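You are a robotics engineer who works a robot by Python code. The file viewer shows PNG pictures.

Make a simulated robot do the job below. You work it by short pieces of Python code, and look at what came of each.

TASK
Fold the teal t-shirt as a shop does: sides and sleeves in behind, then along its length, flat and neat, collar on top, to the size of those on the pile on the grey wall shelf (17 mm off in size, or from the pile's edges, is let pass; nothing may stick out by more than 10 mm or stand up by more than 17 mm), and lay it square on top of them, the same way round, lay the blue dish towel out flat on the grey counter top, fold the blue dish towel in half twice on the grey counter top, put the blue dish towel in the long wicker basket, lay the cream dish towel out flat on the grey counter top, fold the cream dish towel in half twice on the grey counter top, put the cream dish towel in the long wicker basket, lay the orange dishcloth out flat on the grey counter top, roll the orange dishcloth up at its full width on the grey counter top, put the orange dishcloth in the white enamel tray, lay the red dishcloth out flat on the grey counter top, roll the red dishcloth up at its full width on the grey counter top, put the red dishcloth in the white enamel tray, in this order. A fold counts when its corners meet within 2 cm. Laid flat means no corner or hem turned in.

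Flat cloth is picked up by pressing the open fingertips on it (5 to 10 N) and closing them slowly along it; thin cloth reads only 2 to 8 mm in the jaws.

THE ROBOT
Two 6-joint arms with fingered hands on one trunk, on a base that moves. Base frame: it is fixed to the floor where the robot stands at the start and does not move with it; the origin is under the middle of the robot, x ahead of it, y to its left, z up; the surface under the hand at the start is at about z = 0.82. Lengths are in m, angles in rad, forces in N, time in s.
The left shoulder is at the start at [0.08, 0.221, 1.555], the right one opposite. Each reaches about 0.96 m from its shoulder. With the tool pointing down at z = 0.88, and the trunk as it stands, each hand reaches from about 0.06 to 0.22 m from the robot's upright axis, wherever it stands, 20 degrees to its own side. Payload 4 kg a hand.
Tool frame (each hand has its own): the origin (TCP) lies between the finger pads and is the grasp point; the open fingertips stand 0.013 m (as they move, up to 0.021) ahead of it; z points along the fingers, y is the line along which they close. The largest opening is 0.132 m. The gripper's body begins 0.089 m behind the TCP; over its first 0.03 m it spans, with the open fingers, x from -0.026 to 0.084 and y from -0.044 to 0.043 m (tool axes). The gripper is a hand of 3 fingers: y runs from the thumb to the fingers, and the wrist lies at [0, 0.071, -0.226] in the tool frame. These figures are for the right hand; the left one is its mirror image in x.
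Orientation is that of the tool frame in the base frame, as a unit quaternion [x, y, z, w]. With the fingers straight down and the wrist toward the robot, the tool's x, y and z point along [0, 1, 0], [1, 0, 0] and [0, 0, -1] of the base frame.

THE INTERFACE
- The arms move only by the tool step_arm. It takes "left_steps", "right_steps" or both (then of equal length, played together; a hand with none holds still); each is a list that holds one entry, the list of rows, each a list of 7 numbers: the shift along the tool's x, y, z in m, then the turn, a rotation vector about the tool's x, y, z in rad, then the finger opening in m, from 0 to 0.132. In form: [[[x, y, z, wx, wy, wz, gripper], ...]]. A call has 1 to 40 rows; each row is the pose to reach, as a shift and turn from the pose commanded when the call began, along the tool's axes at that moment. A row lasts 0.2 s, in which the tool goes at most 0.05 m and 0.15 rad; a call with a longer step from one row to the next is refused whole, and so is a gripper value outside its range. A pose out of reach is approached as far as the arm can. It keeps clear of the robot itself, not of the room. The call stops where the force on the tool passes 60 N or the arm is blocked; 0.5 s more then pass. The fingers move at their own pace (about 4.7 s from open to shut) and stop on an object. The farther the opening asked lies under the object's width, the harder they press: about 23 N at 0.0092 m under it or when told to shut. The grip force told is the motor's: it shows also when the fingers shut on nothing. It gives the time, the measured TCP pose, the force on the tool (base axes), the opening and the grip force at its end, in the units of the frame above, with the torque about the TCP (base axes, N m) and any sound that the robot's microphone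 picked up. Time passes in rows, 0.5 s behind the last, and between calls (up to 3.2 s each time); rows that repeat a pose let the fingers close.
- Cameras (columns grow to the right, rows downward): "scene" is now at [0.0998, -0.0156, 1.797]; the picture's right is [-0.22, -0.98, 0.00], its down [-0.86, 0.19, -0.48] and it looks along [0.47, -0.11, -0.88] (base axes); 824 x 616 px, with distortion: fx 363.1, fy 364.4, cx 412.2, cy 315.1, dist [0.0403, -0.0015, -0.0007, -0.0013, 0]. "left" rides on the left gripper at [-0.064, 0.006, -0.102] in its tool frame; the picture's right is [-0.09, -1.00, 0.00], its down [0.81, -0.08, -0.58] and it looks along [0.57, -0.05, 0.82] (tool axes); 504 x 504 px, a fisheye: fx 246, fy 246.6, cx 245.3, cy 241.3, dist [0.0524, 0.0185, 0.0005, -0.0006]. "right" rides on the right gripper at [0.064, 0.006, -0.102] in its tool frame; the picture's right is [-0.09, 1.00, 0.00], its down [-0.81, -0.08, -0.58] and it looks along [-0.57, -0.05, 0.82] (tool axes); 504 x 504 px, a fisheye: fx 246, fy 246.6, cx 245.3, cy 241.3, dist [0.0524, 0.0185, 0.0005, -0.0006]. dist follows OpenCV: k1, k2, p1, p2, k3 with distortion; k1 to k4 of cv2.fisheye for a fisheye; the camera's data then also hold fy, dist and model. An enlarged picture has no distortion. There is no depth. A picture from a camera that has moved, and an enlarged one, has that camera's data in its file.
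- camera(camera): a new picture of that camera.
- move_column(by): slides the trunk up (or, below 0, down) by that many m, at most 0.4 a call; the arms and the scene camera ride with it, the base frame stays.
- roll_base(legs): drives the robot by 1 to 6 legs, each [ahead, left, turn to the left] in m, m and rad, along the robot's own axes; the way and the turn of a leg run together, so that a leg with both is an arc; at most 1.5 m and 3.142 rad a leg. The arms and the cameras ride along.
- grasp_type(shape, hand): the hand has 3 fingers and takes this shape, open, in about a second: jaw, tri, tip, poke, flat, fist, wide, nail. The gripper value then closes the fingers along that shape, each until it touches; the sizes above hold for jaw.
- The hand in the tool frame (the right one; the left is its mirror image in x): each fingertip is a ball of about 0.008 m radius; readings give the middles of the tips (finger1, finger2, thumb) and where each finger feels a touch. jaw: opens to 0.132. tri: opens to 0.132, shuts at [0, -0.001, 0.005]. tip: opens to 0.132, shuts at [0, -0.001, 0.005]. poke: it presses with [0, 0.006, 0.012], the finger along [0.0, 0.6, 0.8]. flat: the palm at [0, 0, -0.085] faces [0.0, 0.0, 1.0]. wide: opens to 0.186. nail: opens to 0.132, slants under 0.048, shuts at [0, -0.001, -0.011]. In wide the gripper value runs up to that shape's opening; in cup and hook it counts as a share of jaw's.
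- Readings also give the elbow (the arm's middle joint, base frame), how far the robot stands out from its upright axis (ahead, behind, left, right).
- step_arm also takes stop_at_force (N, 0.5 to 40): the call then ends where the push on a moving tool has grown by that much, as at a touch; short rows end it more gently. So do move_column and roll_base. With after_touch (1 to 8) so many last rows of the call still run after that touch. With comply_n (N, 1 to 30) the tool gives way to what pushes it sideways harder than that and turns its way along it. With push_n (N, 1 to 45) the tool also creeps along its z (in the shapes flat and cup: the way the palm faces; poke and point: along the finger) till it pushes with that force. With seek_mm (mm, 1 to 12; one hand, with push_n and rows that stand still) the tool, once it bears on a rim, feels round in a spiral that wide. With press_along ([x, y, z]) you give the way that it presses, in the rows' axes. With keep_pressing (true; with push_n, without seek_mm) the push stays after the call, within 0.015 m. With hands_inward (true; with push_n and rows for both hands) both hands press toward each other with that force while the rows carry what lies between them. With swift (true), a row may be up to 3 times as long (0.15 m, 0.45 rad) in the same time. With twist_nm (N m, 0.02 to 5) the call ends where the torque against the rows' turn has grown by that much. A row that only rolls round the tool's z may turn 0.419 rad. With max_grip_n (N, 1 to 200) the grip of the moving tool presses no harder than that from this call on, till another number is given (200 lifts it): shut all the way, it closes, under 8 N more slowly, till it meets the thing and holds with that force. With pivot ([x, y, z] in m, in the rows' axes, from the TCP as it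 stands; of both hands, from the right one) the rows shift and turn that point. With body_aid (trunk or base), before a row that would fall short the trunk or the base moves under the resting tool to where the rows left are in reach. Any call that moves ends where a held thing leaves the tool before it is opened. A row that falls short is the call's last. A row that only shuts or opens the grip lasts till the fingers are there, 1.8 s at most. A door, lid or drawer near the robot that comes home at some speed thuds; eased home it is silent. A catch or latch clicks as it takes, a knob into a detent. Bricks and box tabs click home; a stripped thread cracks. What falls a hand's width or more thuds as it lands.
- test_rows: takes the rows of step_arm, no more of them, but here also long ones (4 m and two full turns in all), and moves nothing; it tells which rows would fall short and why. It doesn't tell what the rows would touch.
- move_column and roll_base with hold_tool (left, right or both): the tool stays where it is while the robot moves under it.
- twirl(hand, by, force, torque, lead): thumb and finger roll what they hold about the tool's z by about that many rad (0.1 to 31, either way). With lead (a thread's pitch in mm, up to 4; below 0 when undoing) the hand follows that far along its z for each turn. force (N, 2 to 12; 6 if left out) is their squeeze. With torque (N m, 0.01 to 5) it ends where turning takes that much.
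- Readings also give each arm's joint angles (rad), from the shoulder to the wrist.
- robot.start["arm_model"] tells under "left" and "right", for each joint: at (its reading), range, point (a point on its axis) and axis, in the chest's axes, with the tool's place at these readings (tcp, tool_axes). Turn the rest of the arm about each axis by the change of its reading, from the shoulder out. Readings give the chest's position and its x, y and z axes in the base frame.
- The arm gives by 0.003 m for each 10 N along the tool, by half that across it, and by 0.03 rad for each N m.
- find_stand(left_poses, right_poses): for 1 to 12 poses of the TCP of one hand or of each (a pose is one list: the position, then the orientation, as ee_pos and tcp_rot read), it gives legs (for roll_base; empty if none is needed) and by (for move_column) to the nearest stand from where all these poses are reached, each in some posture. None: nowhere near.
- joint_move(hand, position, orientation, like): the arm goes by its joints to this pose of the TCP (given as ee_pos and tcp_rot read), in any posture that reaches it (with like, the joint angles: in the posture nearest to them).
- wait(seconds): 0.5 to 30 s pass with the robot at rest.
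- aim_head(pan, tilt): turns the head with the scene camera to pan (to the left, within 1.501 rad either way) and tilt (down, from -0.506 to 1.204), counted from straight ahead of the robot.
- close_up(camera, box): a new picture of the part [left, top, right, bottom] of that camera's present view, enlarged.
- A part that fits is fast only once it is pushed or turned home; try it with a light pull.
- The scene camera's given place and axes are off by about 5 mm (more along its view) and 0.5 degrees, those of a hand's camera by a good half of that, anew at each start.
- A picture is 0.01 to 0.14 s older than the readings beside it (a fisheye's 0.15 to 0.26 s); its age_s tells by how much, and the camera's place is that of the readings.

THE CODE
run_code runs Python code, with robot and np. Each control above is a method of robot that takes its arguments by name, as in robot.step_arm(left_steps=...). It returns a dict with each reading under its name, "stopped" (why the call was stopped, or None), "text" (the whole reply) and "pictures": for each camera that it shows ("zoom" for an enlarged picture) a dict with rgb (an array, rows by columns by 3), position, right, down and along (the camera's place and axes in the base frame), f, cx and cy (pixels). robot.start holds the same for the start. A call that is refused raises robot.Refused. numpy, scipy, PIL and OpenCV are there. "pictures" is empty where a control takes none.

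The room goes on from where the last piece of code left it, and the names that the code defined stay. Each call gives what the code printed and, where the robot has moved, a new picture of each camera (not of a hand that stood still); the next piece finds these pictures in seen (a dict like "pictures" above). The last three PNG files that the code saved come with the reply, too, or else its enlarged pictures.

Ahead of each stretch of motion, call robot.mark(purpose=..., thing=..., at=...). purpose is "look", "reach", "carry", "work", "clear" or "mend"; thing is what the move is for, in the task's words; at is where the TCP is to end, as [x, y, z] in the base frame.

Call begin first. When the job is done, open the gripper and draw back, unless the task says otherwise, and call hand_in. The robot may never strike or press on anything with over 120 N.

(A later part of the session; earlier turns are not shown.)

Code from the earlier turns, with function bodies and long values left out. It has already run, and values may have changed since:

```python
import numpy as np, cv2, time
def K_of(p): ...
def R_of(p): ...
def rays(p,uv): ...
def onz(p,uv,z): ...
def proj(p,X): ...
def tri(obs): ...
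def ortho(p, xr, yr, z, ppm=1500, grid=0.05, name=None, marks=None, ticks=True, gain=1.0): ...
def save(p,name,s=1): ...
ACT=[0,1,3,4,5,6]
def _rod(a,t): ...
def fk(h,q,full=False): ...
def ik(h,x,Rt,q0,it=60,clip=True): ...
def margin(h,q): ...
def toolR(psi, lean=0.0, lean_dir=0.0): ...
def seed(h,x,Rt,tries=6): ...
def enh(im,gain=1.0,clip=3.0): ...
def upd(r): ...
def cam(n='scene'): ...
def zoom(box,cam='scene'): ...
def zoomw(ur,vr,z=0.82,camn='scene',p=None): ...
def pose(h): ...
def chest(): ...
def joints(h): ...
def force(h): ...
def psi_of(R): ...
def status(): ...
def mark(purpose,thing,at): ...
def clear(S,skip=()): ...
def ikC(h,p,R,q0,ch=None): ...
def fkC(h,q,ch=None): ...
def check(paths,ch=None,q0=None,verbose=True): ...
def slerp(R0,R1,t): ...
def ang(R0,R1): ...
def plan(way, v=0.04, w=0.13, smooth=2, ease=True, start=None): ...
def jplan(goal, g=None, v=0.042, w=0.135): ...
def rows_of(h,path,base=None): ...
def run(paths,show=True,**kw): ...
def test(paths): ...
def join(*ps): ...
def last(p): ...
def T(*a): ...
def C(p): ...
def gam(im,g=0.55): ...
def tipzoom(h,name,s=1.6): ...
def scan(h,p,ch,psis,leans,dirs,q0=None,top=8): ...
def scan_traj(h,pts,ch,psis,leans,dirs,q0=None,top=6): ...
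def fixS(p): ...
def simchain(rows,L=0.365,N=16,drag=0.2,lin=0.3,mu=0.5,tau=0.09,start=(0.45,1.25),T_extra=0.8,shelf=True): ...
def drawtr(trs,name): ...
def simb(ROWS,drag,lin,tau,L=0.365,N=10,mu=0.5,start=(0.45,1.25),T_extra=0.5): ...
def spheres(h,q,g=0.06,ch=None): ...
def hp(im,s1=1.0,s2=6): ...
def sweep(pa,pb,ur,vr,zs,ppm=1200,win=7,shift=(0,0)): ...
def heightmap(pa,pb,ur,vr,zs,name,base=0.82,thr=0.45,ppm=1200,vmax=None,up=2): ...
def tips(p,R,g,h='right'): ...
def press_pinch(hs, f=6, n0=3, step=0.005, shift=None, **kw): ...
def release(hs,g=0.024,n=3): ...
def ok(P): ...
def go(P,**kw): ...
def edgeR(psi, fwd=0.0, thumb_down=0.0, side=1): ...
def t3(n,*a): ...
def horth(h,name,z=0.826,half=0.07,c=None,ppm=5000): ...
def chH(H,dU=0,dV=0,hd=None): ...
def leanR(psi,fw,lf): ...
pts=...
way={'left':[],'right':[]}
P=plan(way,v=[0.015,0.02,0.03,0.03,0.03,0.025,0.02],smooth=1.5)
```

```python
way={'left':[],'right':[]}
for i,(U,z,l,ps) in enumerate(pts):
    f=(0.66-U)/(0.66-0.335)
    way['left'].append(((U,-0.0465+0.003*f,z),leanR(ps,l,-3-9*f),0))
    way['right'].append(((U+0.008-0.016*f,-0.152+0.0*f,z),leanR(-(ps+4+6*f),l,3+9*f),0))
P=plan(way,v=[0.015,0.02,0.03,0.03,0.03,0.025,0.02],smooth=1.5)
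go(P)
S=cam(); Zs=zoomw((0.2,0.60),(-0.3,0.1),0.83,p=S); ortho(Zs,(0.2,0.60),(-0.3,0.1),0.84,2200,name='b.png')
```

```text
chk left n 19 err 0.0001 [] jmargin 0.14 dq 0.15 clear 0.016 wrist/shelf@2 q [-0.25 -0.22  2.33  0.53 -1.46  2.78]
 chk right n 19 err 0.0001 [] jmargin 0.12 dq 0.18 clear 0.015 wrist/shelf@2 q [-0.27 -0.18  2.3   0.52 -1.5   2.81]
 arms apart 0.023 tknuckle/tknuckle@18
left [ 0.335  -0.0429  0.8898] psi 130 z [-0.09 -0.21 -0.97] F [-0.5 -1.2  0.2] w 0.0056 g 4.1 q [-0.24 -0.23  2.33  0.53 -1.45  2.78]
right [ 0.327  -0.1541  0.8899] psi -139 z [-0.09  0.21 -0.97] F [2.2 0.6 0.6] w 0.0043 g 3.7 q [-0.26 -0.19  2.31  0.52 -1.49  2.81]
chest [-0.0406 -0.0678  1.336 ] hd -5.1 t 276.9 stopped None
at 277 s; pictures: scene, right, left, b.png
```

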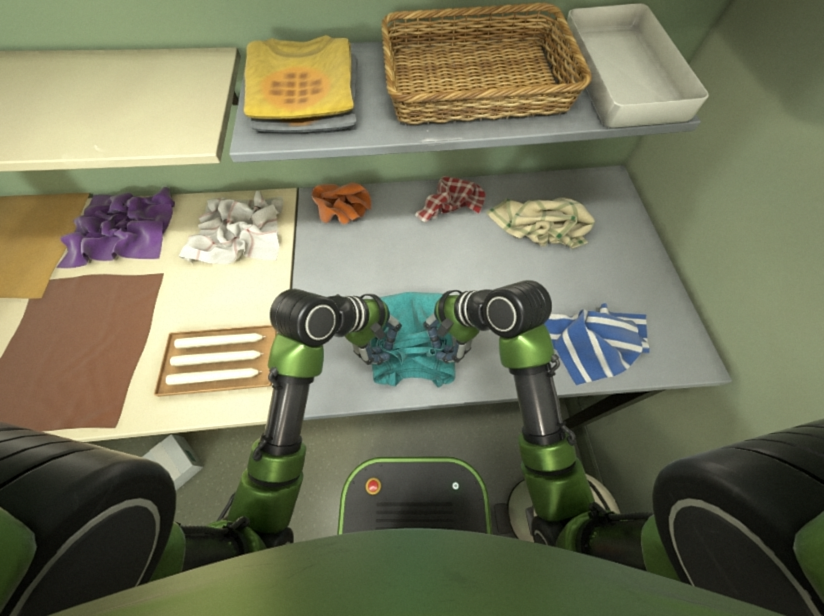

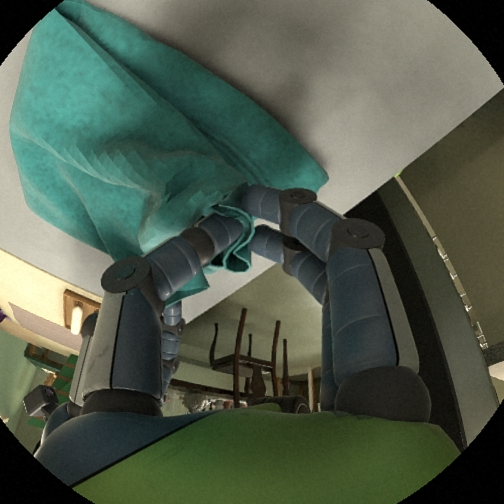

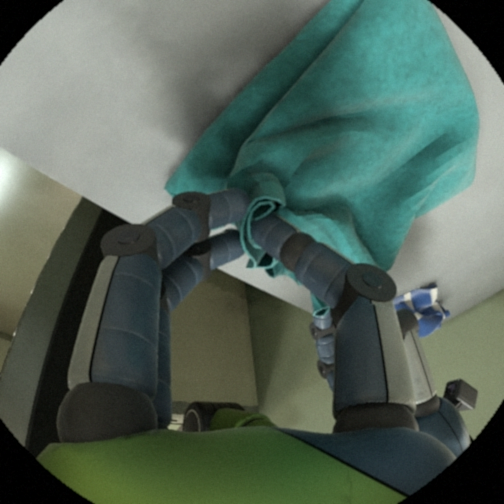

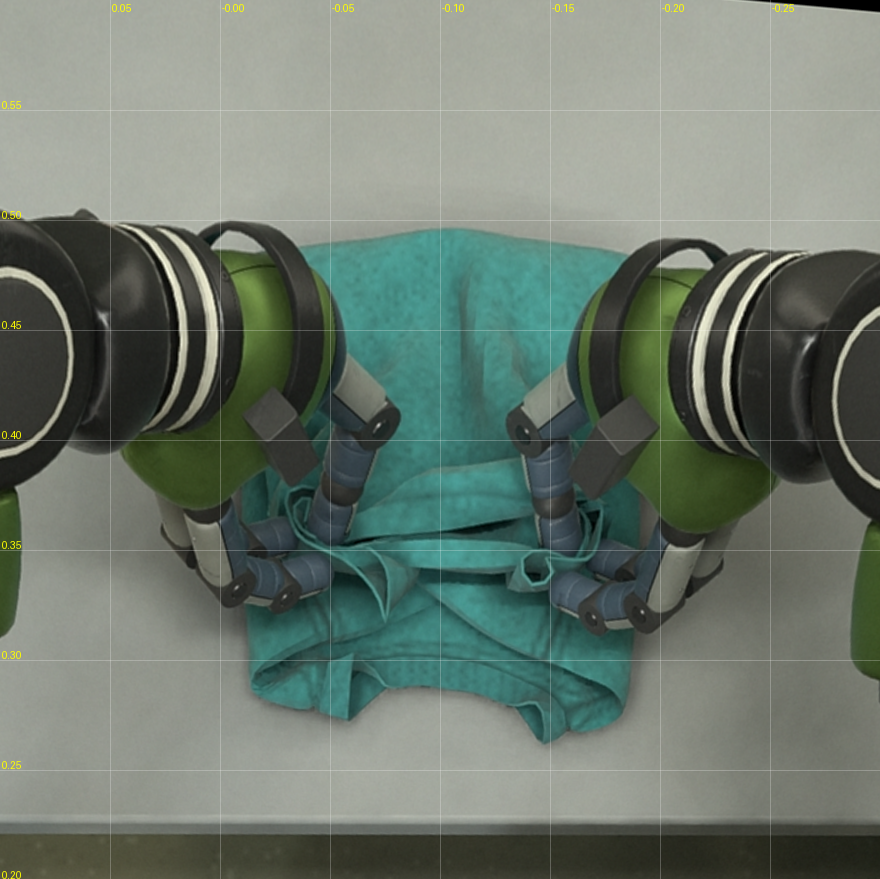

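```python
Pl=cam('left'); Pr=cam('right')
Zl=zoom([150,0,504,354],'left'); Zr=zoom([0,0,354,354],'right')
save(np.concatenate([enh(Zl['rgb'],clip=2),enh(Zr['rgb'],clip=2)],1),'a.png',1.5)
a=ortho(Pl,(0.24,0.54),(-0.24,0.04),0.835,2200,name='b.png'); b=ortho(Pr,(0.24,0.54),(-0.24,0.04),0.835,2200,name='c.png')
print(Pl['position'],Pr['position'])
```

```text
[0.3895 0.0214 0.9757] [ 0.3719 -0.2269  0.9743]
at 277 s; pictures: a.png, b.png, c.png
```

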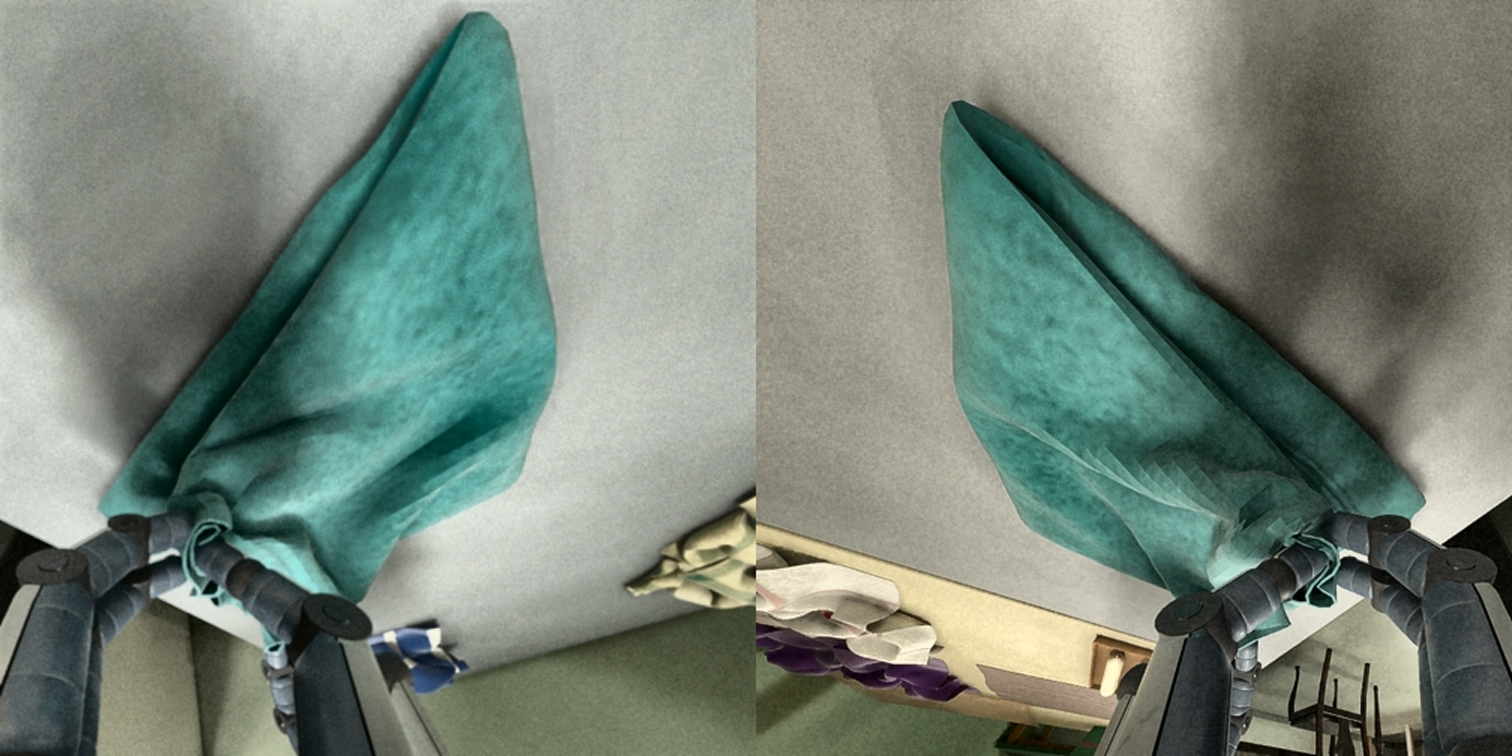

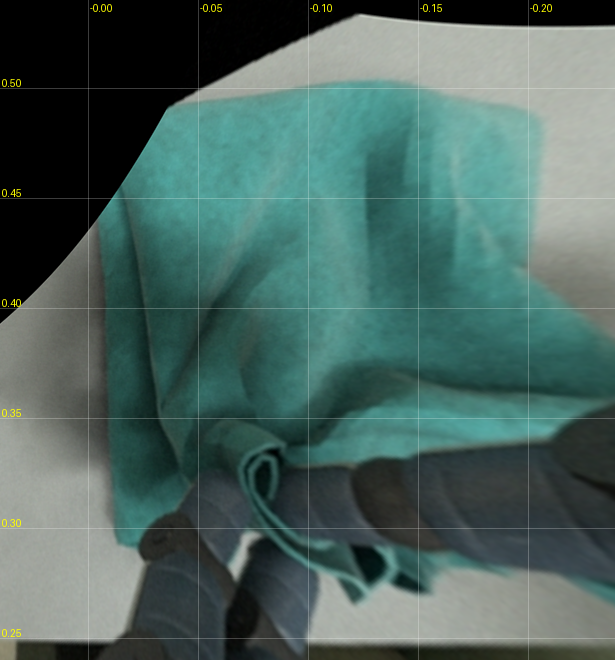

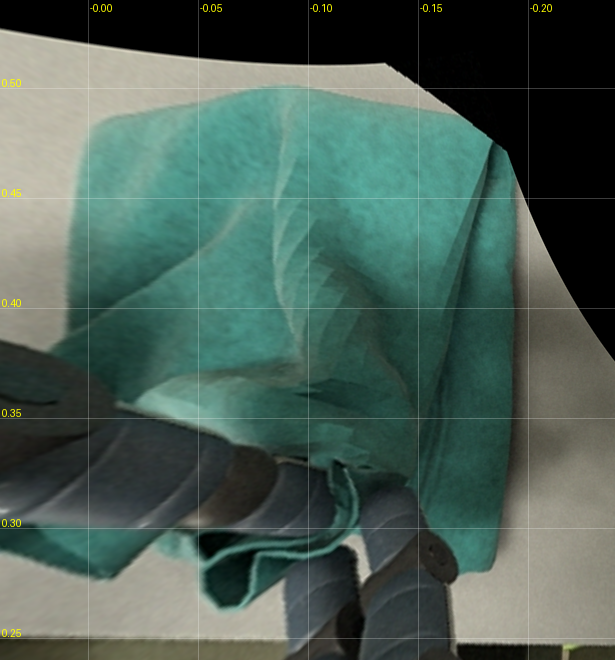

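```python
mark('work','teal t-shirt',(0.311,-0.027,0.860))
way={'left':[((0.322,-0.031,0.876),leanR(132,-5,-10),0),((0.311,-0.027,0.860),leanR(133,-5,-8),0)],
     'right':[((0.314,-0.166,0.876),leanR(-140,-5,10),0),((0.303,-0.170,0.860),leanR(-141,-5,8),0)]}
P=plan(way,v=0.012,smooth=1.2)
go(P)
S=cam(); Zs=zoomw((0.2,0.60),(-0.3,0.1),0.83,p=S); ortho(Zs,(0.2,0.55),(-0.28,0.08),0.84,2400,name='b.png')
```

```text
chk left n 5 err 0.0001 [] jmargin 0.19 dq 0.03 clear 0.052 fknuckle/counter@4 q [-0.29 -0.32  2.33  0.42 -1.37  2.81]
 chk right n 5 err 0.0001 [] jmargin 0.20 dq 0.03 clear 0.053 fknuckle/counter@4 q [-0.28 -0.28  2.31  0.44 -1.43  2.78]
 arms apart 0.030 tknuckle/tknuckle@0
left [ 0.3104 -0.0269  0.8608] psi 133 z [-0.09 -0.14 -0.99] F [-0.  -2.8  0.2] w 0.0054 g 4.6 q [-0.29 -0.33  2.34  0.42 -1.38  2.81]
right [ 0.3024 -0.1693  0.8603] psi -141 z [-0.09  0.13 -0.99] F [1.8 2.5 1.1] w 0.004 g 4.1 q [-0.29 -0.29  2.31  0.43 -1.43  2.79]
chest [-0.0412 -0.0677  1.336 ] hd -5.1 t 278.4 stopped None
at 279 s; pictures: scene, right, left, b.png
```

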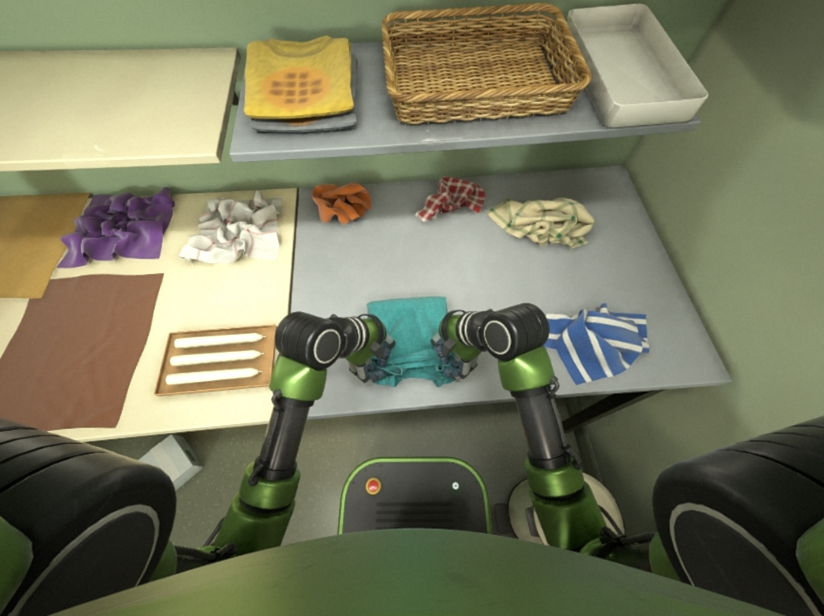

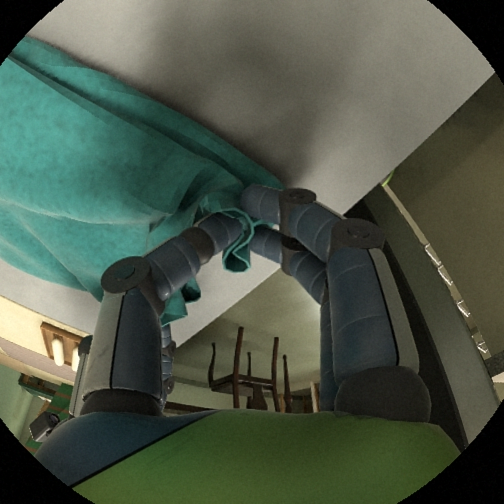

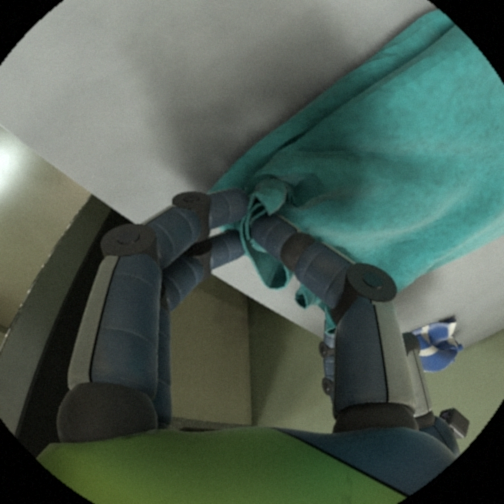

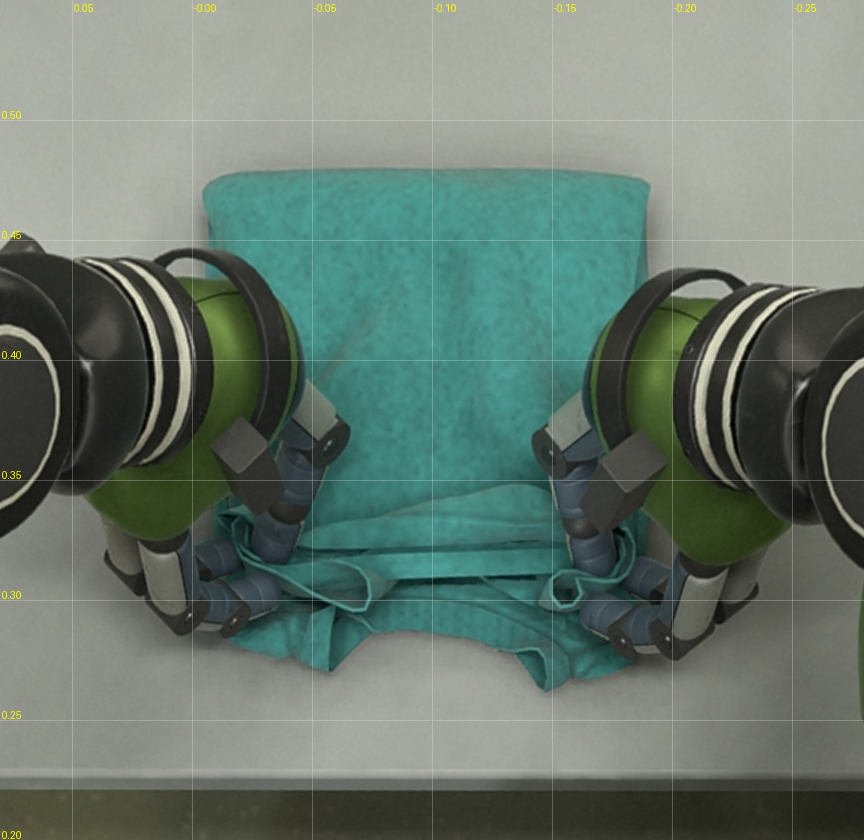

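```python
mark('clear','teal t-shirt',(0.29,-0.01,0.90))
P1={}
for h,s in (('left',1),('right',-1)):
    p,R=pose(h); P1[h]=[(p+np.array([-0.030*f,s*0.004*f,0.003*f]),R,0.014+0.014*f) for f in (0,0.15,0.35,0.6,0.82,1.0)]
P2=plan({'left':[((0.280,-0.018,0.885),None,0.03),((0.33,0.005,0.925),leanR(135,-5,-8),0.04)],
         'right':[((0.272,-0.178,0.885),None,0.03),((0.33,-0.20,0.925),leanR(-141,-5,8),0.04)]},v=0.025,smooth=1.2,start=last(P1))
go(join(P1,P2))
S=cam(); Zs=zoomw((0.2,0.60),(-0.3,0.1),0.83,p=S); ortho(Zs,(0.2,0.55),(-0.28,0.08),0.84,2400,name='b.png')
```

```text
chk left n 12 err 0.0001 [] jmargin 0.11 dq 0.06 clear 0.052 fknuckle/counter@0 q [-0.15 -0.21  2.45  0.47 -1.63  2.83]
 chk right n 12 err 0.0001 [] jmargin 0.14 dq 0.06 clear 0.053 fknuckle/counter@0 q [-0.15 -0.13  2.38  0.51 -1.68  2.79]
 arms apart 0.050 tknuckle/tknuckle@0
left [0.3299 0.005  0.9244] psi 135 z [-0.09 -0.14 -0.99] F [-0.2 -0.9  0.2] w 0.0382 g 0.1 q [-0.14 -0.22  2.46  0.48 -1.62  2.83]
right [ 0.3301 -0.2009  0.9251] psi -141 z [-0.09  0.15 -0.99] F [1.4 0.3 1.4] w 0.0378 g 0.0 q [-0.15 -0.14  2.39  0.51 -1.68  2.8 ]
chest [-0.0409 -0.0678  1.336 ] hd -5.1 t 282.2 stopped None
at 282 s; pictures: scene, right, left, b.png
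```

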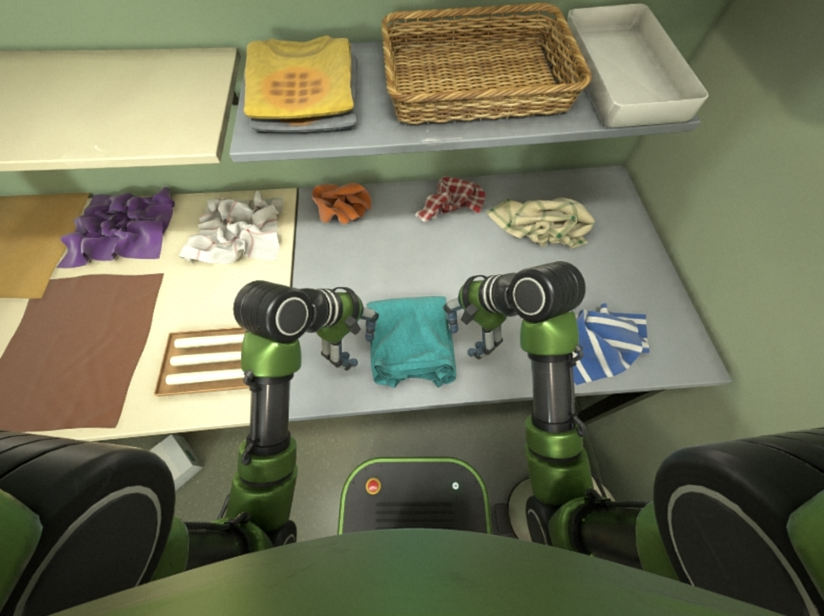

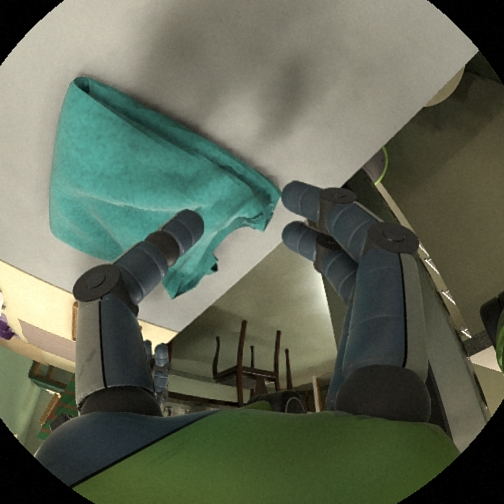

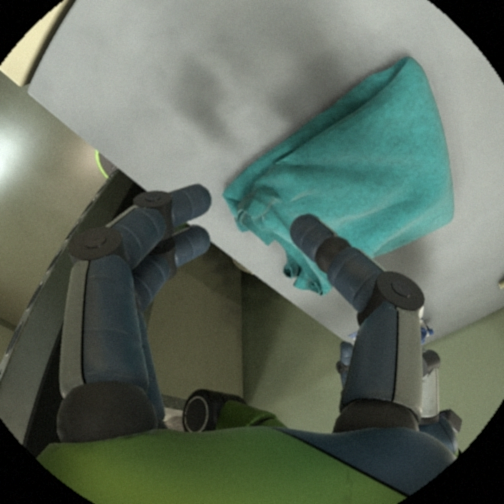

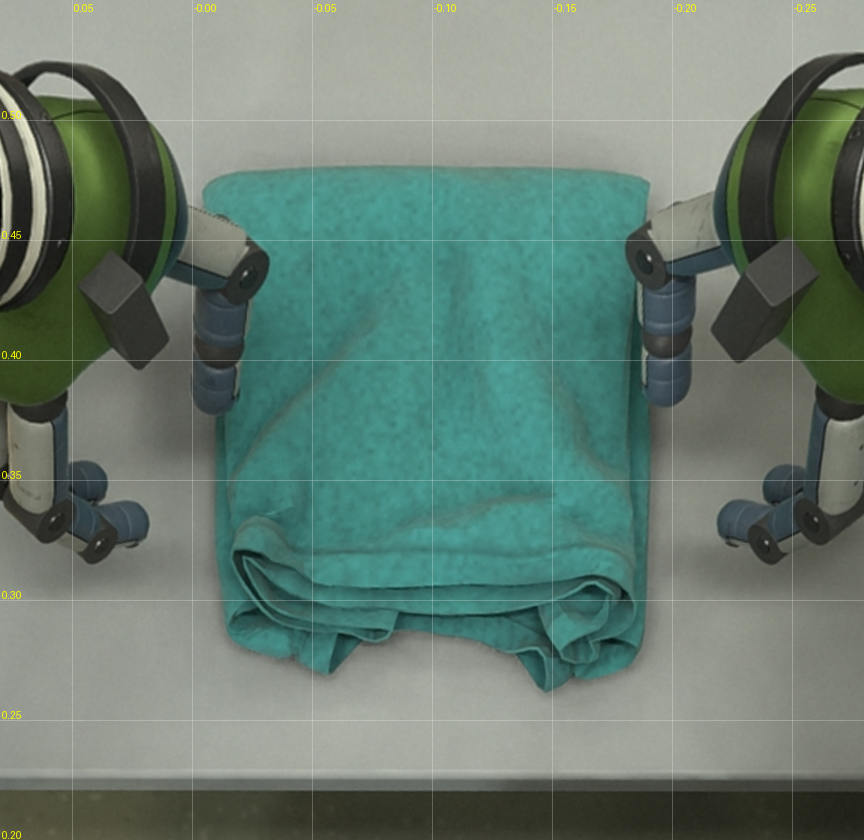

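```python
Pl=cam('left'); Pr=cam('right')
Zl=zoomw((0.25,0.50),(-0.2,0.0),0.84,'left',Pl); Zr=zoomw((0.25,0.50),(-0.2,0.0),0.84,'right',Pr)
Zs1=zoomw((0.25,0.50),(-0.21,0.01),0.84,p=S)
heightmap(Zs1,Zl,(0.25,0.50),(-0.205,0.005),np.arange(0.818,0.89,0.001),'a.png',ppm=1400,thr=0.35)
heightmap(Zs1,Zr,(0.25,0.50),(-0.205,0.005),np.arange(0.818,0.89,0.001),'b.png',ppm=1400,thr=0.35)
save(np.concatenate([enh(Zl['rgb'],clip=2),enh(Zr['rgb'],clip=2)],1),'c.png',1.5)
```

```text
shift 0.002 median z 0.850
shift 0.001 median z 0.852
at 282 s; pictures: a.png, b.png, c.png
```

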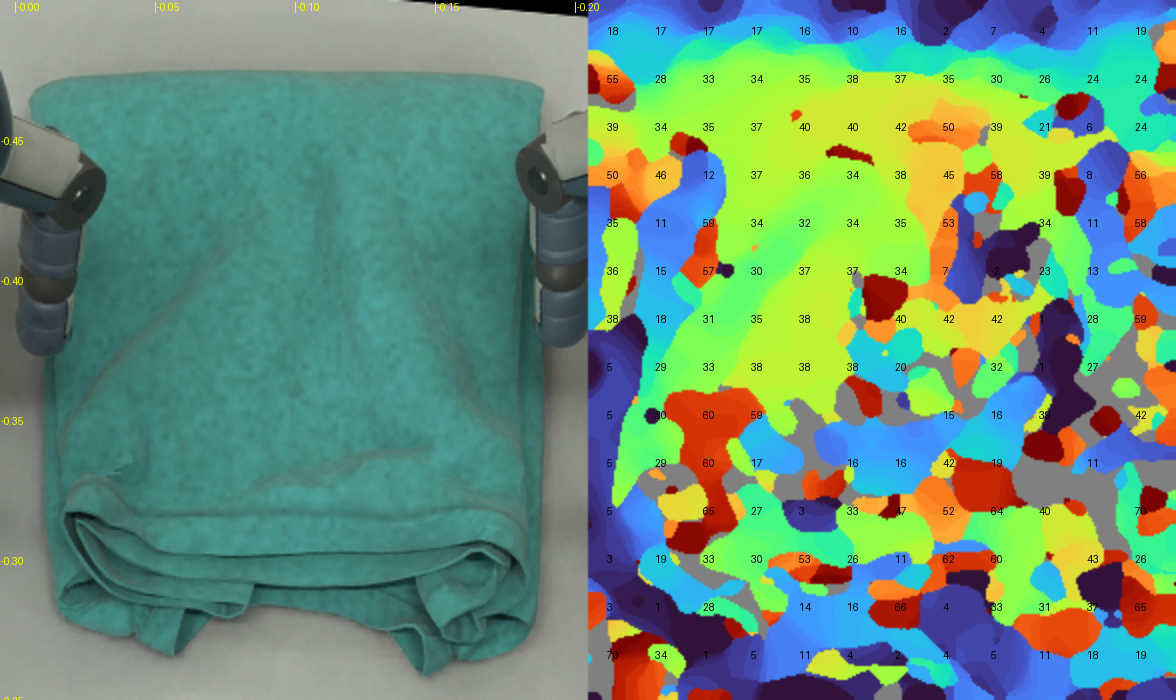

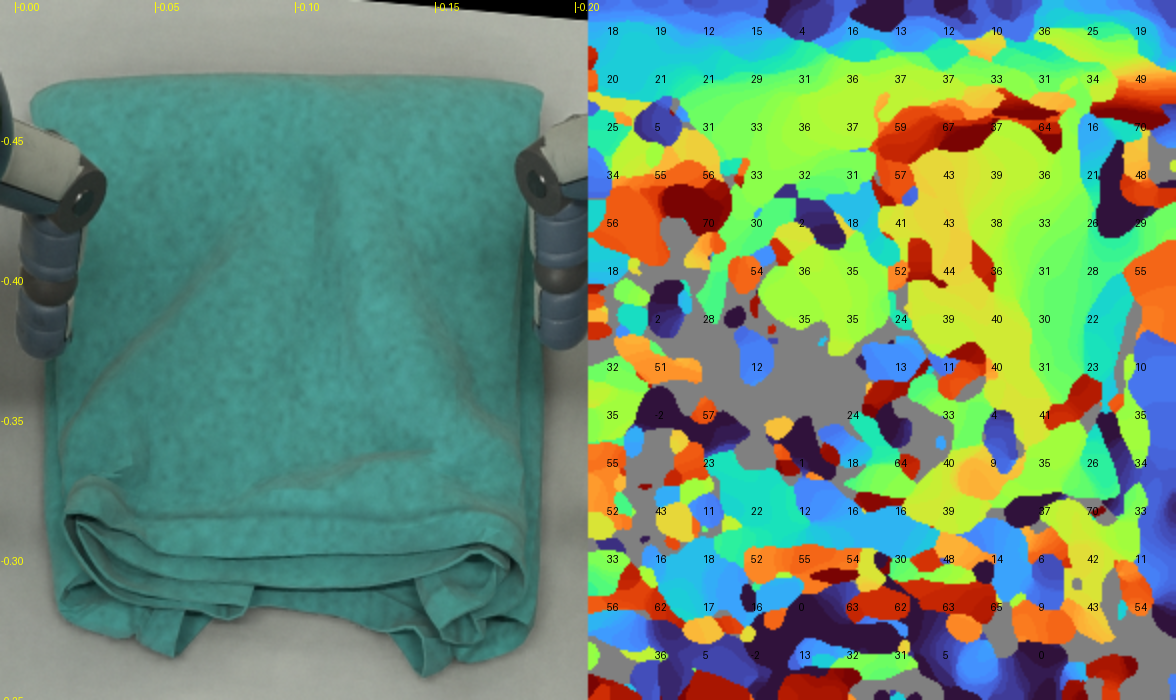

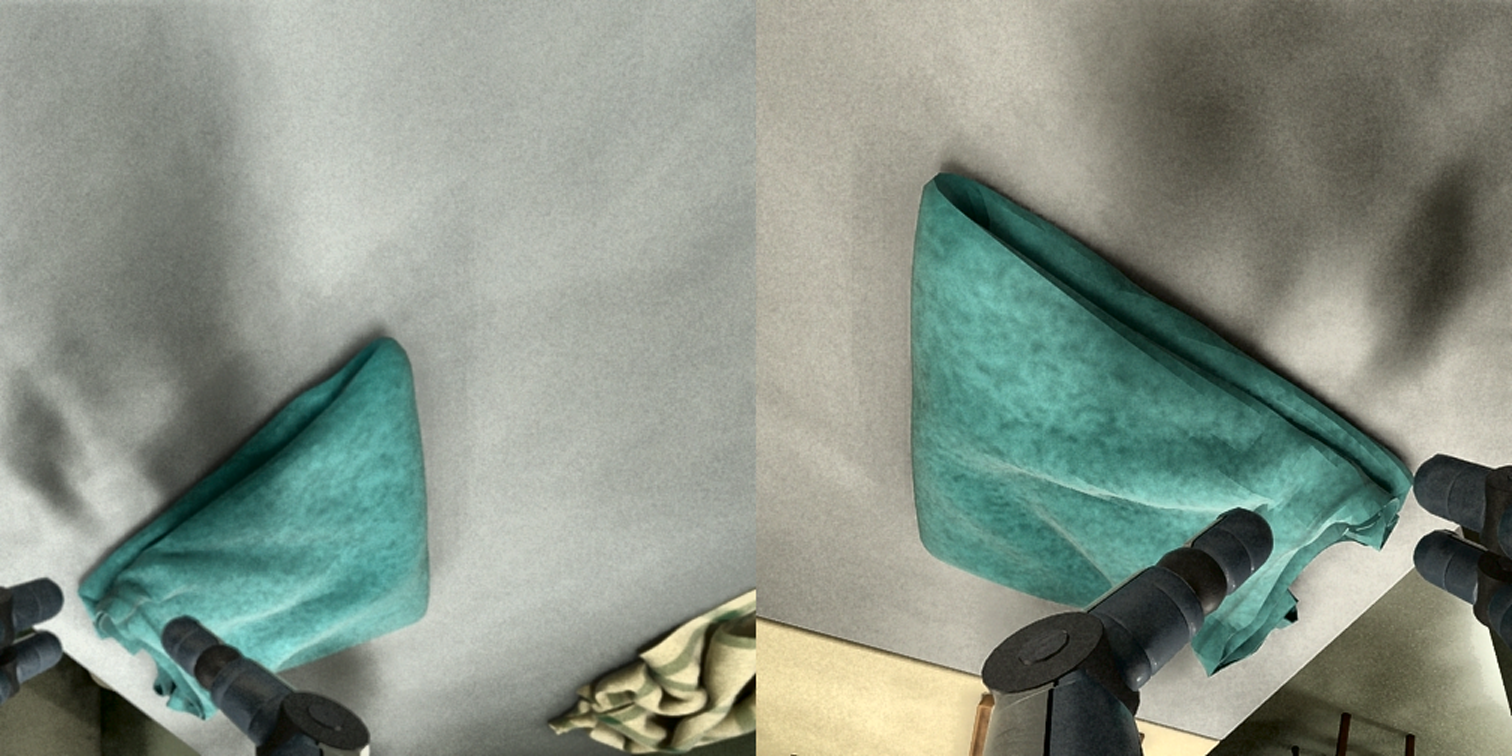

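```python
UX=np.array([1.,0,0]); UY=np.array([0,1.,0]); UZ=np.array([0,0,1.])
def clampR(h,pitch,inw,delta):
    s=1 if h=='left' else -1
    R=toolR(s*(180-delta))
    R=_rod(UX,np.radians(-s*inw))@R      # z toward the middle
    return _rod(UY,np.radians(-pitch))@R   # z forward
print(clampR('left',30,20,0)[:,2],clampR('right',30,20,0)[:,2])
def ikbest(h,p,R,ch,seeds=None):
    best=None
    S0=seeds or [joints(h)]
    for q0 in S0:
        q,e=ikC(h,p,R,q0,ch)
        if best is None or e<best[1]: best=(q,e)
        if e<1e-3: break
    return best
for H in (1.336,1.45):
  for pitch in (-35,-25,-15):
    for inw in (10,25):
        s_=''
        for h,V in (('left',-0.04),('right',-0.155)):
            for delta in range(0,60,4):
                q,e=ikbest(h,(0.462,V,0.845),clampR(h,pitch,inw,delta),chH(H))
                if e<1e-3 and margin(h,q)>0.1:
                    cl=clear(spheres(h,q,0.05,chH(H))); s_+=' %s d%d q%s c%.3f %s'%(h,delta,q[ACT].round(2),cl[0],cl[1]); break
        print(H,pitch,inw,s_)
print('pile')
chP=chH(1.58,0.025,0.11,0)
for name,U,z in (('far',0.835,1.42),('end',0.635,1.225)):
  for pitch in (20,35,50,65):
    for inw in (10,25,35):
        s_=''
        for h,V in (('left',0.117),('right',0.002)):
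            for delta in range(0,60,4):
                q,e=ikbest(h,(U,V,z),clampR(h,pitch,inw,delta),chP,[joints(h),np.array([0,0.5,0,1.5,0.8,-0.5,2.2]),np.array([0,0.5,0,1.5,1.5,-0.5,1.5])])
                if e<1e-3 and margin(h,q)>0.1:
                    cl=clear(spheres(h,q,0.02,chP),skip=('pile',)); s_+=' %s d%d q%s c%.3f %s'%(h,delta,q[ACT].round(2),cl[0],cl[1]); break
        print(name,pitch,inw,s_)
```

```text
[ 0.4698 -0.342  -0.8138] [ 0.4698  0.342  -0.8138]
1.336 -35 10  left d48 q[-0.1   0.33  1.5   0.65 -1.7   2.88] c0.018 tknuckle/counter right d40 q[-0.19  0.41  1.39  0.57 -1.7   2.89] c0.013 tknuckle/counter
1.336 -35 25  left d52 q[ 0.    0.26  1.52  0.89 -1.59  2.84] c0.029 tknuckle/counter right d44 q[-0.09  0.35  1.4   0.82 -1.61  2.87] c0.023 tknuckle/counter
1.336 -25 10  left d44 q[-0.13  0.24  1.67  0.56 -1.61  2.89] c0.025 tknuckle/counter right d40 q[-0.2   0.32  1.57  0.55 -1.62  2.84] c0.024 tknuckle/counter
1.336 -25 25  left d44 q[-0.02  0.17  1.69  0.78 -1.49  2.89] c0.032 fknuckle/counter right d40 q[-0.09  0.26  1.57  0.77 -1.52  2.86] c0.031 tknuckle/counter
1.336 -15 10  left d40 q[-0.16  0.14  1.82  0.47 -1.48  2.89] c0.034 tknuckle/counter right d36 q[-0.22  0.22  1.73  0.48 -1.5   2.85] c0.033 tknuckle/counter
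1.336 -15 25  left d40 q[-0.03  0.08  1.81  0.73 -1.37  2.86] c0.028 fknuckle/counter right d36 q[-0.1   0.17  1.71  0.73 -1.41  2.83] c0.030 fknuckle/counter
1.45 -35 10  left d36 q[-0.13  0.32  1.21  0.52 -1.4   2.9 ] c0.011 tknuckle/counter right d32 q[-0.21  0.42  1.07  0.49 -1.39  2.85] c0.009 tknuckle/counter
1.45 -35 25  left d36 q[-0.02  0.25  1.23  0.73 -1.31  2.88] c0.017 tknuckle/counter right d32 q[-0.11  0.37  1.08  0.71 -1.33  2.84] c0.014 tknuckle/counter
1.45 -25 10  left d36 q[-0.14  0.21  1.4   0.48 -1.3   2.86] c0.022 tknuckle/counter right d28 q[-0.23  0.29  1.3   0.42 -1.3   2.9 ] c0.019 tknuckle/counter
1.45 -25 25  left d32 q[-0.04  0.15  1.4   0.69 -1.21  2.89] c0.026 tknuckle/counter right d28 q[-0.12  0.25  1.28  0.67 -1.24  2.86] c0.024 tknuckle/counter
1.45 -15 10  left d36 q[-0.17  0.1   1.54  0.46 -1.18  2.82] c0.032 tknuckle/counter right d28 q[-0.24  0.17  1.46  0.41 -1.18  2.86] c0.030 tknuckle/counter
1.45 -15 25  left d28 q[-0.06  0.05  1.54  0.65 -1.07  2.88] c0.034 fknuckle/counter right d24 q[-0.13  0.14  1.43  0.65 -1.12  2.85] c0.033 tknuckle/counter
pile
far 20 10  left d24 q[-0.12  1.06  1.15  0.32 -1.16  2.86] c-0.012 tknuckle/wall right d24 q[-0.17  1.07  1.12  0.28 -1.13  2.9 ] c-0.012 tknuckle/wall
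far 20 25  left d24 q[-0.04  1.03  1.12  0.64 -1.1   2.83] c-0.012 tknuckle/wall right d24 q[-0.09  1.04  1.11  0.59 -1.07  2.86] c-0.012 tknuckle/wall
far 20 35  left d20 q[ 0.    1.02  1.09  0.8  -1.05  2.86] c-0.012 tknuckle/wall right d20 q[-0.05  1.02  1.08  0.76 -1.02  2.9 ] c-0.012 tknuckle/wall
far 35 10  left d20 q[-0.14  0.88  1.39  0.27 -0.96  2.86] c-0.003 tknuckle/wall right d24 q[-0.19  0.89  1.35  0.27 -0.95  2.82] c-0.002 tknuckle/wall
far 35 25  left d16 q[-0.06  0.86  1.35  0.59 -0.91  2.86] c-0.003 tknuckle/wall right d16 q[-0.11  0.87  1.34  0.53 -0.88  2.9 ] c-0.004 tknuckle/wall
far 35 35  left d12 q[-0.01  0.86  1.29  0.79 -0.87  2.86] c-0.006 tknuckle/wall right d12 q[-0.06  0.87  1.29  0.73 -0.84  2.9 ] c-0.006 tknuckle/wall
far 50 10  left d16 q[-0.16  0.72  1.51  0.25 -0.68  2.84] c0.011 tknuckle/wall right d20 q[-0.2   0.74  1.49  0.25 -0.67  2.79] c0.012 tknuckle/wall
far 50 25  left d8 q[-0.07  0.72  1.47  0.59 -0.64  2.83] c0.009 tknuckle/wall right d8 q[-0.13  0.73  1.46  0.51 -0.61  2.89] c0.009 tknuckle/wall
far 50 35  left d0 q[-0.03  0.73  1.42  0.77 -0.63  2.9 ] c0.004 tknuckle/wall right d4 q[-0.08  0.74  1.4   0.79 -0.61  2.82] c0.006 tknuckle/wall
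far 65 10  left d12 q[-0.17  0.61  1.54  0.33 -0.33  2.74] c0.026 tknuckle/wall right d12 q[-0.23  0.62  1.51  0.16 -0.31  2.88] c0.026 tknuckle/wall
far 65 25  left d0 q[-0.09  0.62  1.5   0.8  -0.34  2.64] c0.022 tknuckle/wall right d0 q[-0.15  0.63  1.48  0.67 -0.3   2.74] c0.022 tknuckle/wall
far 65 35  left d0 q[-0.03  0.65  1.42  1.27 -0.45  2.31] c0.020 tknuckle/wall right d0 q[-0.09  0.65  1.41  1.22 -0.4   2.34] c0.020 tknuckle/wall
end 20 10  left d28 q[-0.17  0.3   1.9   0.33 -1.17  2.83] c0.042 fknuckle/shelf right d28 q[-0.24  0.32  1.88  0.26 -1.14  2.89] c0.035 fknuckle/basket
end 20 25  left d24 q[-0.06  0.28  1.86  0.63 -1.08  2.83] c0.032 fknuckle/shelf right d24 q[-0.13  0.28  1.85  0.56 -1.05  2.89] c0.031 fing/basket
end 20 35  left d20 q[ 0.01  0.26  1.81  0.81 -1.03  2.84] c0.026 fknuckle/shelf right d20 q[-0.07  0.27  1.81  0.75 -0.99  2.89] c0.016 cam/basket
end 35 10  left d20 q[-0.21  0.15  1.98  0.21 -0.82  2.89] c0.026 fknuckle/shelf right d24 q[-0.28  0.17  1.96  0.18 -0.81  2.87] c0.026 fknuckle/shelf
end 35 25  left d12 q[-0.09  0.13  1.95  0.55 -0.76  2.89] c0.020 fknuckle/shelf right d16 q[-0.16  0.15  1.93  0.53 -0.74  2.86] c0.020 fknuckle/shelf
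end 35 35  left d8 q[-0.02  0.14  1.89  0.8  -0.76  2.84] c0.016 fknuckle/shelf right d12 q[-0.09  0.15  1.87  0.79 -0.72  2.79] c0.008 cam/basket
end 50 10  left d16 q[-0.24  0.02  1.98  0.18 -0.43  2.88] c0.011 fknuckle/shelf right d20 q[-0.31  0.04  1.95  0.11 -0.43  2.88] c0.011 fknuckle/shelf
end 50 25  left d4 q[-0.13  0.02  1.94  0.66 -0.41  2.76] c0.007 fknuckle/shelf right d8 q[-0.2   0.03  1.92  0.62 -0.38  2.74] c0.007 fknuckle/shelf
end 50 35  left d0 q[-0.05  0.04  1.88  1.04 -0.48  2.57] c0.005 fknuckle/shelf right d0 q[-0.13  0.04  1.88  0.92 -0.41  2.67] c-0.005 cam/basket
end 65 10  left d0 q[-0.31 -0.05  1.88  1.5   0.16  1.68] c-0.003 fknuckle/shelf right d0 q[-0.39 -0.03  1.85  1.5   0.24  1.65] c-0.003 fknuckle/shelf
end 65 25  left d0 q[-0.14 -0.05  1.85  1.88 -0.2   1.5 ] c-0.005 fknuckle/shelf right d0 q[-0.23 -0.03  1.84  2.07 -0.12  1.29] c-0.005 fknuckle/shelf
end 65 35  left d0 q[-0.05 -0.01  1.79  1.89 -0.43  1.63] c-0.007 fknuckle/shelf right d0 q[-0.13 -0.01  1.78  1.94 -0.35  1.55] c-0.007 fknuckle/shelf
at 282 s; pictures: none, as the robot has not moved
```

```python
def clamp0(h,pitch,inw,delta):
    s=1 if h=='left' else -1
    R=toolR(s*delta)
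    R=_rod(UX,np.radians(-s*inw))@R
    return _rod(UY,np.radians(-pitch))@R
SEEDS=[np.array([-0.2,0.3,0,1.2,0.1,-1.7,0.2]),np.array([-0.2,0.7,0,1.2,0.3,-1.5,0.2]),np.array([-0.2,0.1,0,1.9,0.3,-1.5,0.2])]
for H in (1.42,1.47,1.52):
  for pitch in (-15,-8,0):
    for inw in (5,15):
        s_=''
        for h,V in (('left',-0.04),('right',-0.155)):
            for delta in range(0,60,4):
                q,e=ikbest(h,(0.462,V,0.845),clamp0(h,pitch,inw,delta),chH(H),SEEDS)
                if e<1e-3 and margin(h,q)>0.05:
                    cl=clear(spheres(h,q,0.05,chH(H))); s_+=' %s d%d q%s c%.3f %s'%(h,delta,q[ACT].round(2),cl[0],cl[1]); break
        print(H,pitch,inw,s_)
print('pile')
for name,U,z in (('far',0.835,1.42),('end',0.635,1.225)):
  for pitch in (35,50,65,80):
    for inw in (5,15):
        s_=''
        for h,V in (('left',0.117),('right',0.002)):
            for delta in range(0,60,4):
                q,e=ikbest(h,(U,V,z),clamp0(h,pitch,inw,delta),chP,SEEDS)
                if e<1e-3 and margin(h,q)>0.05:
                    cl=clear(spheres(h,q,0.02,chP),skip=('pile',)); s_+=' %s d%d q%s c%.3f %s'%(h,delta,q[ACT].round(2),cl[0],cl[1]); break
        print(name,pitch,inw,s_)
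```

```text
1.42 -15 5 
1.42 -15 15 
1.42 -8 5  left d56 q[-0.13  0.29  1.35  0.82 -1.93  1.42] c0.030 fknuckle/counter
1.42 -8 15  left d56 q[-0.06  0.27  1.33  0.96 -1.92  1.33] c0.021 fknuckle/counter
1.42 0 5  left d48 q[-0.16  0.23  1.45  0.74 -1.94  1.25] c0.036 fknuckle/counter right d56 q[-0.21  0.29  1.37  0.75 -1.92  1.26] c0.036 fknuckle/counter
1.42 0 15  left d48 q[-0.08  0.21  1.43  0.88 -1.94  1.15] c0.026 fknuckle/counter right d56 q[-0.14  0.29  1.33  0.89 -1.93  1.16] c0.024 fknuckle/counter
1.47 -15 5  left d48 q[-0.13  0.43  0.95  0.78 -1.93  1.2 ] c0.023 fknuckle/counter right d44 q[-0.22  0.59  0.7   0.69 -1.96  0.99] c0.023 fknuckle/counter
1.47 -15 15  left d48 q[-0.06  0.41  0.94  0.91 -1.93  1.11] c0.016 fknuckle/counter right d48 q[-0.14  0.56  0.69  0.83 -1.94  0.96] c0.016 fknuckle/counter
1.47 -8 5  left d44 q[-0.15  0.35  1.11  0.73 -1.93  1.12] c0.030 fknuckle/counter right d44 q[-0.22  0.46  0.94  0.68 -1.95  1.  ] c0.030 fknuckle/counter
1.47 -8 15  left d44 q[-0.07  0.33  1.09  0.86 -1.93  1.02] c0.021 fknuckle/counter right d44 q[-0.15  0.45  0.9   0.8  -1.96  0.89] c0.021 fknuckle/counter
1.47 0 5  left d36 q[-0.17  0.28  1.24  0.65 -1.93  0.97] c0.032 wrist/shelf right d40 q[-0.24  0.36  1.13  0.62 -1.93  0.91] c0.034 wrist/shelf
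1.47 0 15  left d36 q[-0.1   0.26  1.23  0.77 -1.93  0.85] c0.028 fknuckle/counter right d40 q[-0.16  0.36  1.09  0.75 -1.94  0.79] c0.027 fknuckle/counter
1.52 -15 5  left d28 q[-0.16  0.72  0.27  0.58 -1.78  0.65] c0.018 fore/shelf right d56 q[-0.2   0.73  0.26  0.71 -1.63  0.96] c0.024 fknuckle/counter
1.52 -15 15  left d28 q[-0.09  0.69  0.29  0.68 -1.81  0.53] c0.016 fknuckle/counter
1.52 -8 5  left d4 q[-0.22  0.55  0.63  0.36 -1.95  0.36] c0.025 wrist/shelf right d16 q[-0.27  0.77  0.21  0.39 -1.76  0.37] c0.026 wrist/shelf
1.52 -8 15  left d4 q[-0.15  0.51  0.68  0.46 -1.96  0.23] c0.027 fknuckle/counter right d20 q[-0.19  0.75  0.21  0.51 -1.76  0.28] c0.024 fknuckle/counter
1.52 0 5  left d4 q[-0.24  0.4   0.93  0.34 -1.95  0.39] c0.022 wrist/shelf right d0 q[-0.32  0.51  0.75  0.23 -1.92  0.2 ] c0.022 wrist/shelf
1.52 0 15  left d0 q[-0.17  0.37  0.95  0.39 -1.95  0.19] c0.028 wrist/shelf right d0 q[-0.24  0.49  0.76  0.32 -1.92  0.06] c0.028 wrist/shelf
pile
far 35 5  left d20 q[-0.15  1.39  0.56  0.32 -1.96  0.49] c-0.009 fknuckle/wall right d4 q[-0.22  1.56  0.21  0.13 -1.83  0.25] c-0.007 fknuckle/wall
far 35 15  left d20 q[-0.09  1.38  0.54  0.47 -1.96  0.38] c-0.010 fknuckle/wall right d0 q[-0.17  1.48  0.36  0.23 -1.9   0.08] c-0.010 fknuckle/wall
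far 50 5  left d16 q[-0.17  1.11  1.07  0.23 -1.95  0.41] c0.007 fknuckle/wall right d4 q[-0.24  1.15  1.    0.08 -1.96  0.26] c0.007 fknuckle/wall
far 50 15  left d16 q[-0.11  1.11  1.05  0.39 -1.95  0.3 ] c0.005 fknuckle/wall right d0 q[-0.18  1.14  1.01  0.18 -1.96  0.08] c0.005 fknuckle/wall
far 65 5  left d0 q[-0.21  0.94  1.32 -0.02 -1.82  0.13] c0.023 fknuckle/wall right d0 q[-0.26  0.96  1.28 -0.04 -1.8   0.17] c0.023 fknuckle/wall
far 65 15  left d0 q[-0.15  0.93  1.33  0.14 -1.82 -0.  ] c0.021 fknuckle/wall right d0 q[-0.2   0.95  1.3   0.12 -1.79  0.04] c0.021 fknuckle/wall
far 80 5  left d0 q[-0.22  0.78  1.48 -0.08 -1.57  0.11] c0.040 fknuckle/wall right d0 q[-0.28  0.8   1.44 -0.11 -1.55  0.16] c0.040 fknuckle/wall
far 80 15  left d0 q[-0.15  0.77  1.48  0.1  -1.56 -0.05] c0.037 fknuckle/wall right d0 q[-0.21  0.79  1.46  0.07 -1.54 -0.01] c0.037 fknuckle/wall
end 35 5  left d52 q[-0.15  0.43  1.78  0.63 -1.93  1.15] c0.044 tknuckle/shelf right d48 q[-0.22  0.45  1.75  0.59 -1.93  1.14] c0.027 fknuckle/basket
end 35 15  left d52 q[-0.07  0.42  1.74  0.82 -1.93  1.06] c0.050 tknuckle/shelf right d48 q[-0.14  0.44  1.72  0.77 -1.92  1.05] c0.020 fknuckle/basket
end 50 5  left d24 q[-0.22  0.34  1.88  0.3  -1.94  0.61] c0.017 tknuckle/shelf right d20 q[-0.3   0.36  1.85  0.24 -1.94  0.6 ] c0.016 tknuckle/shelf
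end 50 15  left d24 q[-0.13  0.33  1.87  0.48 -1.94  0.48] c0.019 tknuckle/shelf right d16 q[-0.22  0.36  1.84  0.37 -1.95  0.42] c0.016 tknuckle/shelf
end 65 5  left d0 q[-0.31  0.21  1.96 -0.06 -1.74  0.21] c-0.002 tknuckle/shelf right d0 q[-0.38  0.24  1.92 -0.09 -1.73  0.28] c-0.002 tknuckle/shelf
end 65 15  left d0 q[-0.21  0.2   1.97  0.11 -1.72  0.04] c-0.002 tknuckle/shelf right d0 q[-0.29  0.22  1.94  0.08 -1.7   0.11] c-0.002 tknuckle/shelf
end 80 5  left d0 q[-0.34  0.07  1.98 -0.15 -1.37  0.23] c-0.012 tknuckle/shelf right d0 q[-0.41  0.1   1.94 -0.2  -1.37  0.31] c-0.012 tknuckle/shelf
end 80 15  left d0 q[-0.23  0.06  1.99  0.05 -1.35 -0.  ] c-0.012 tknuckle/shelf right d0 q[-0.32  0.08  1.96 -0.   -1.34  0.08] c-0.012 tknuckle/shelf
at 282 s; pictures: none, as the robot has not moved
```

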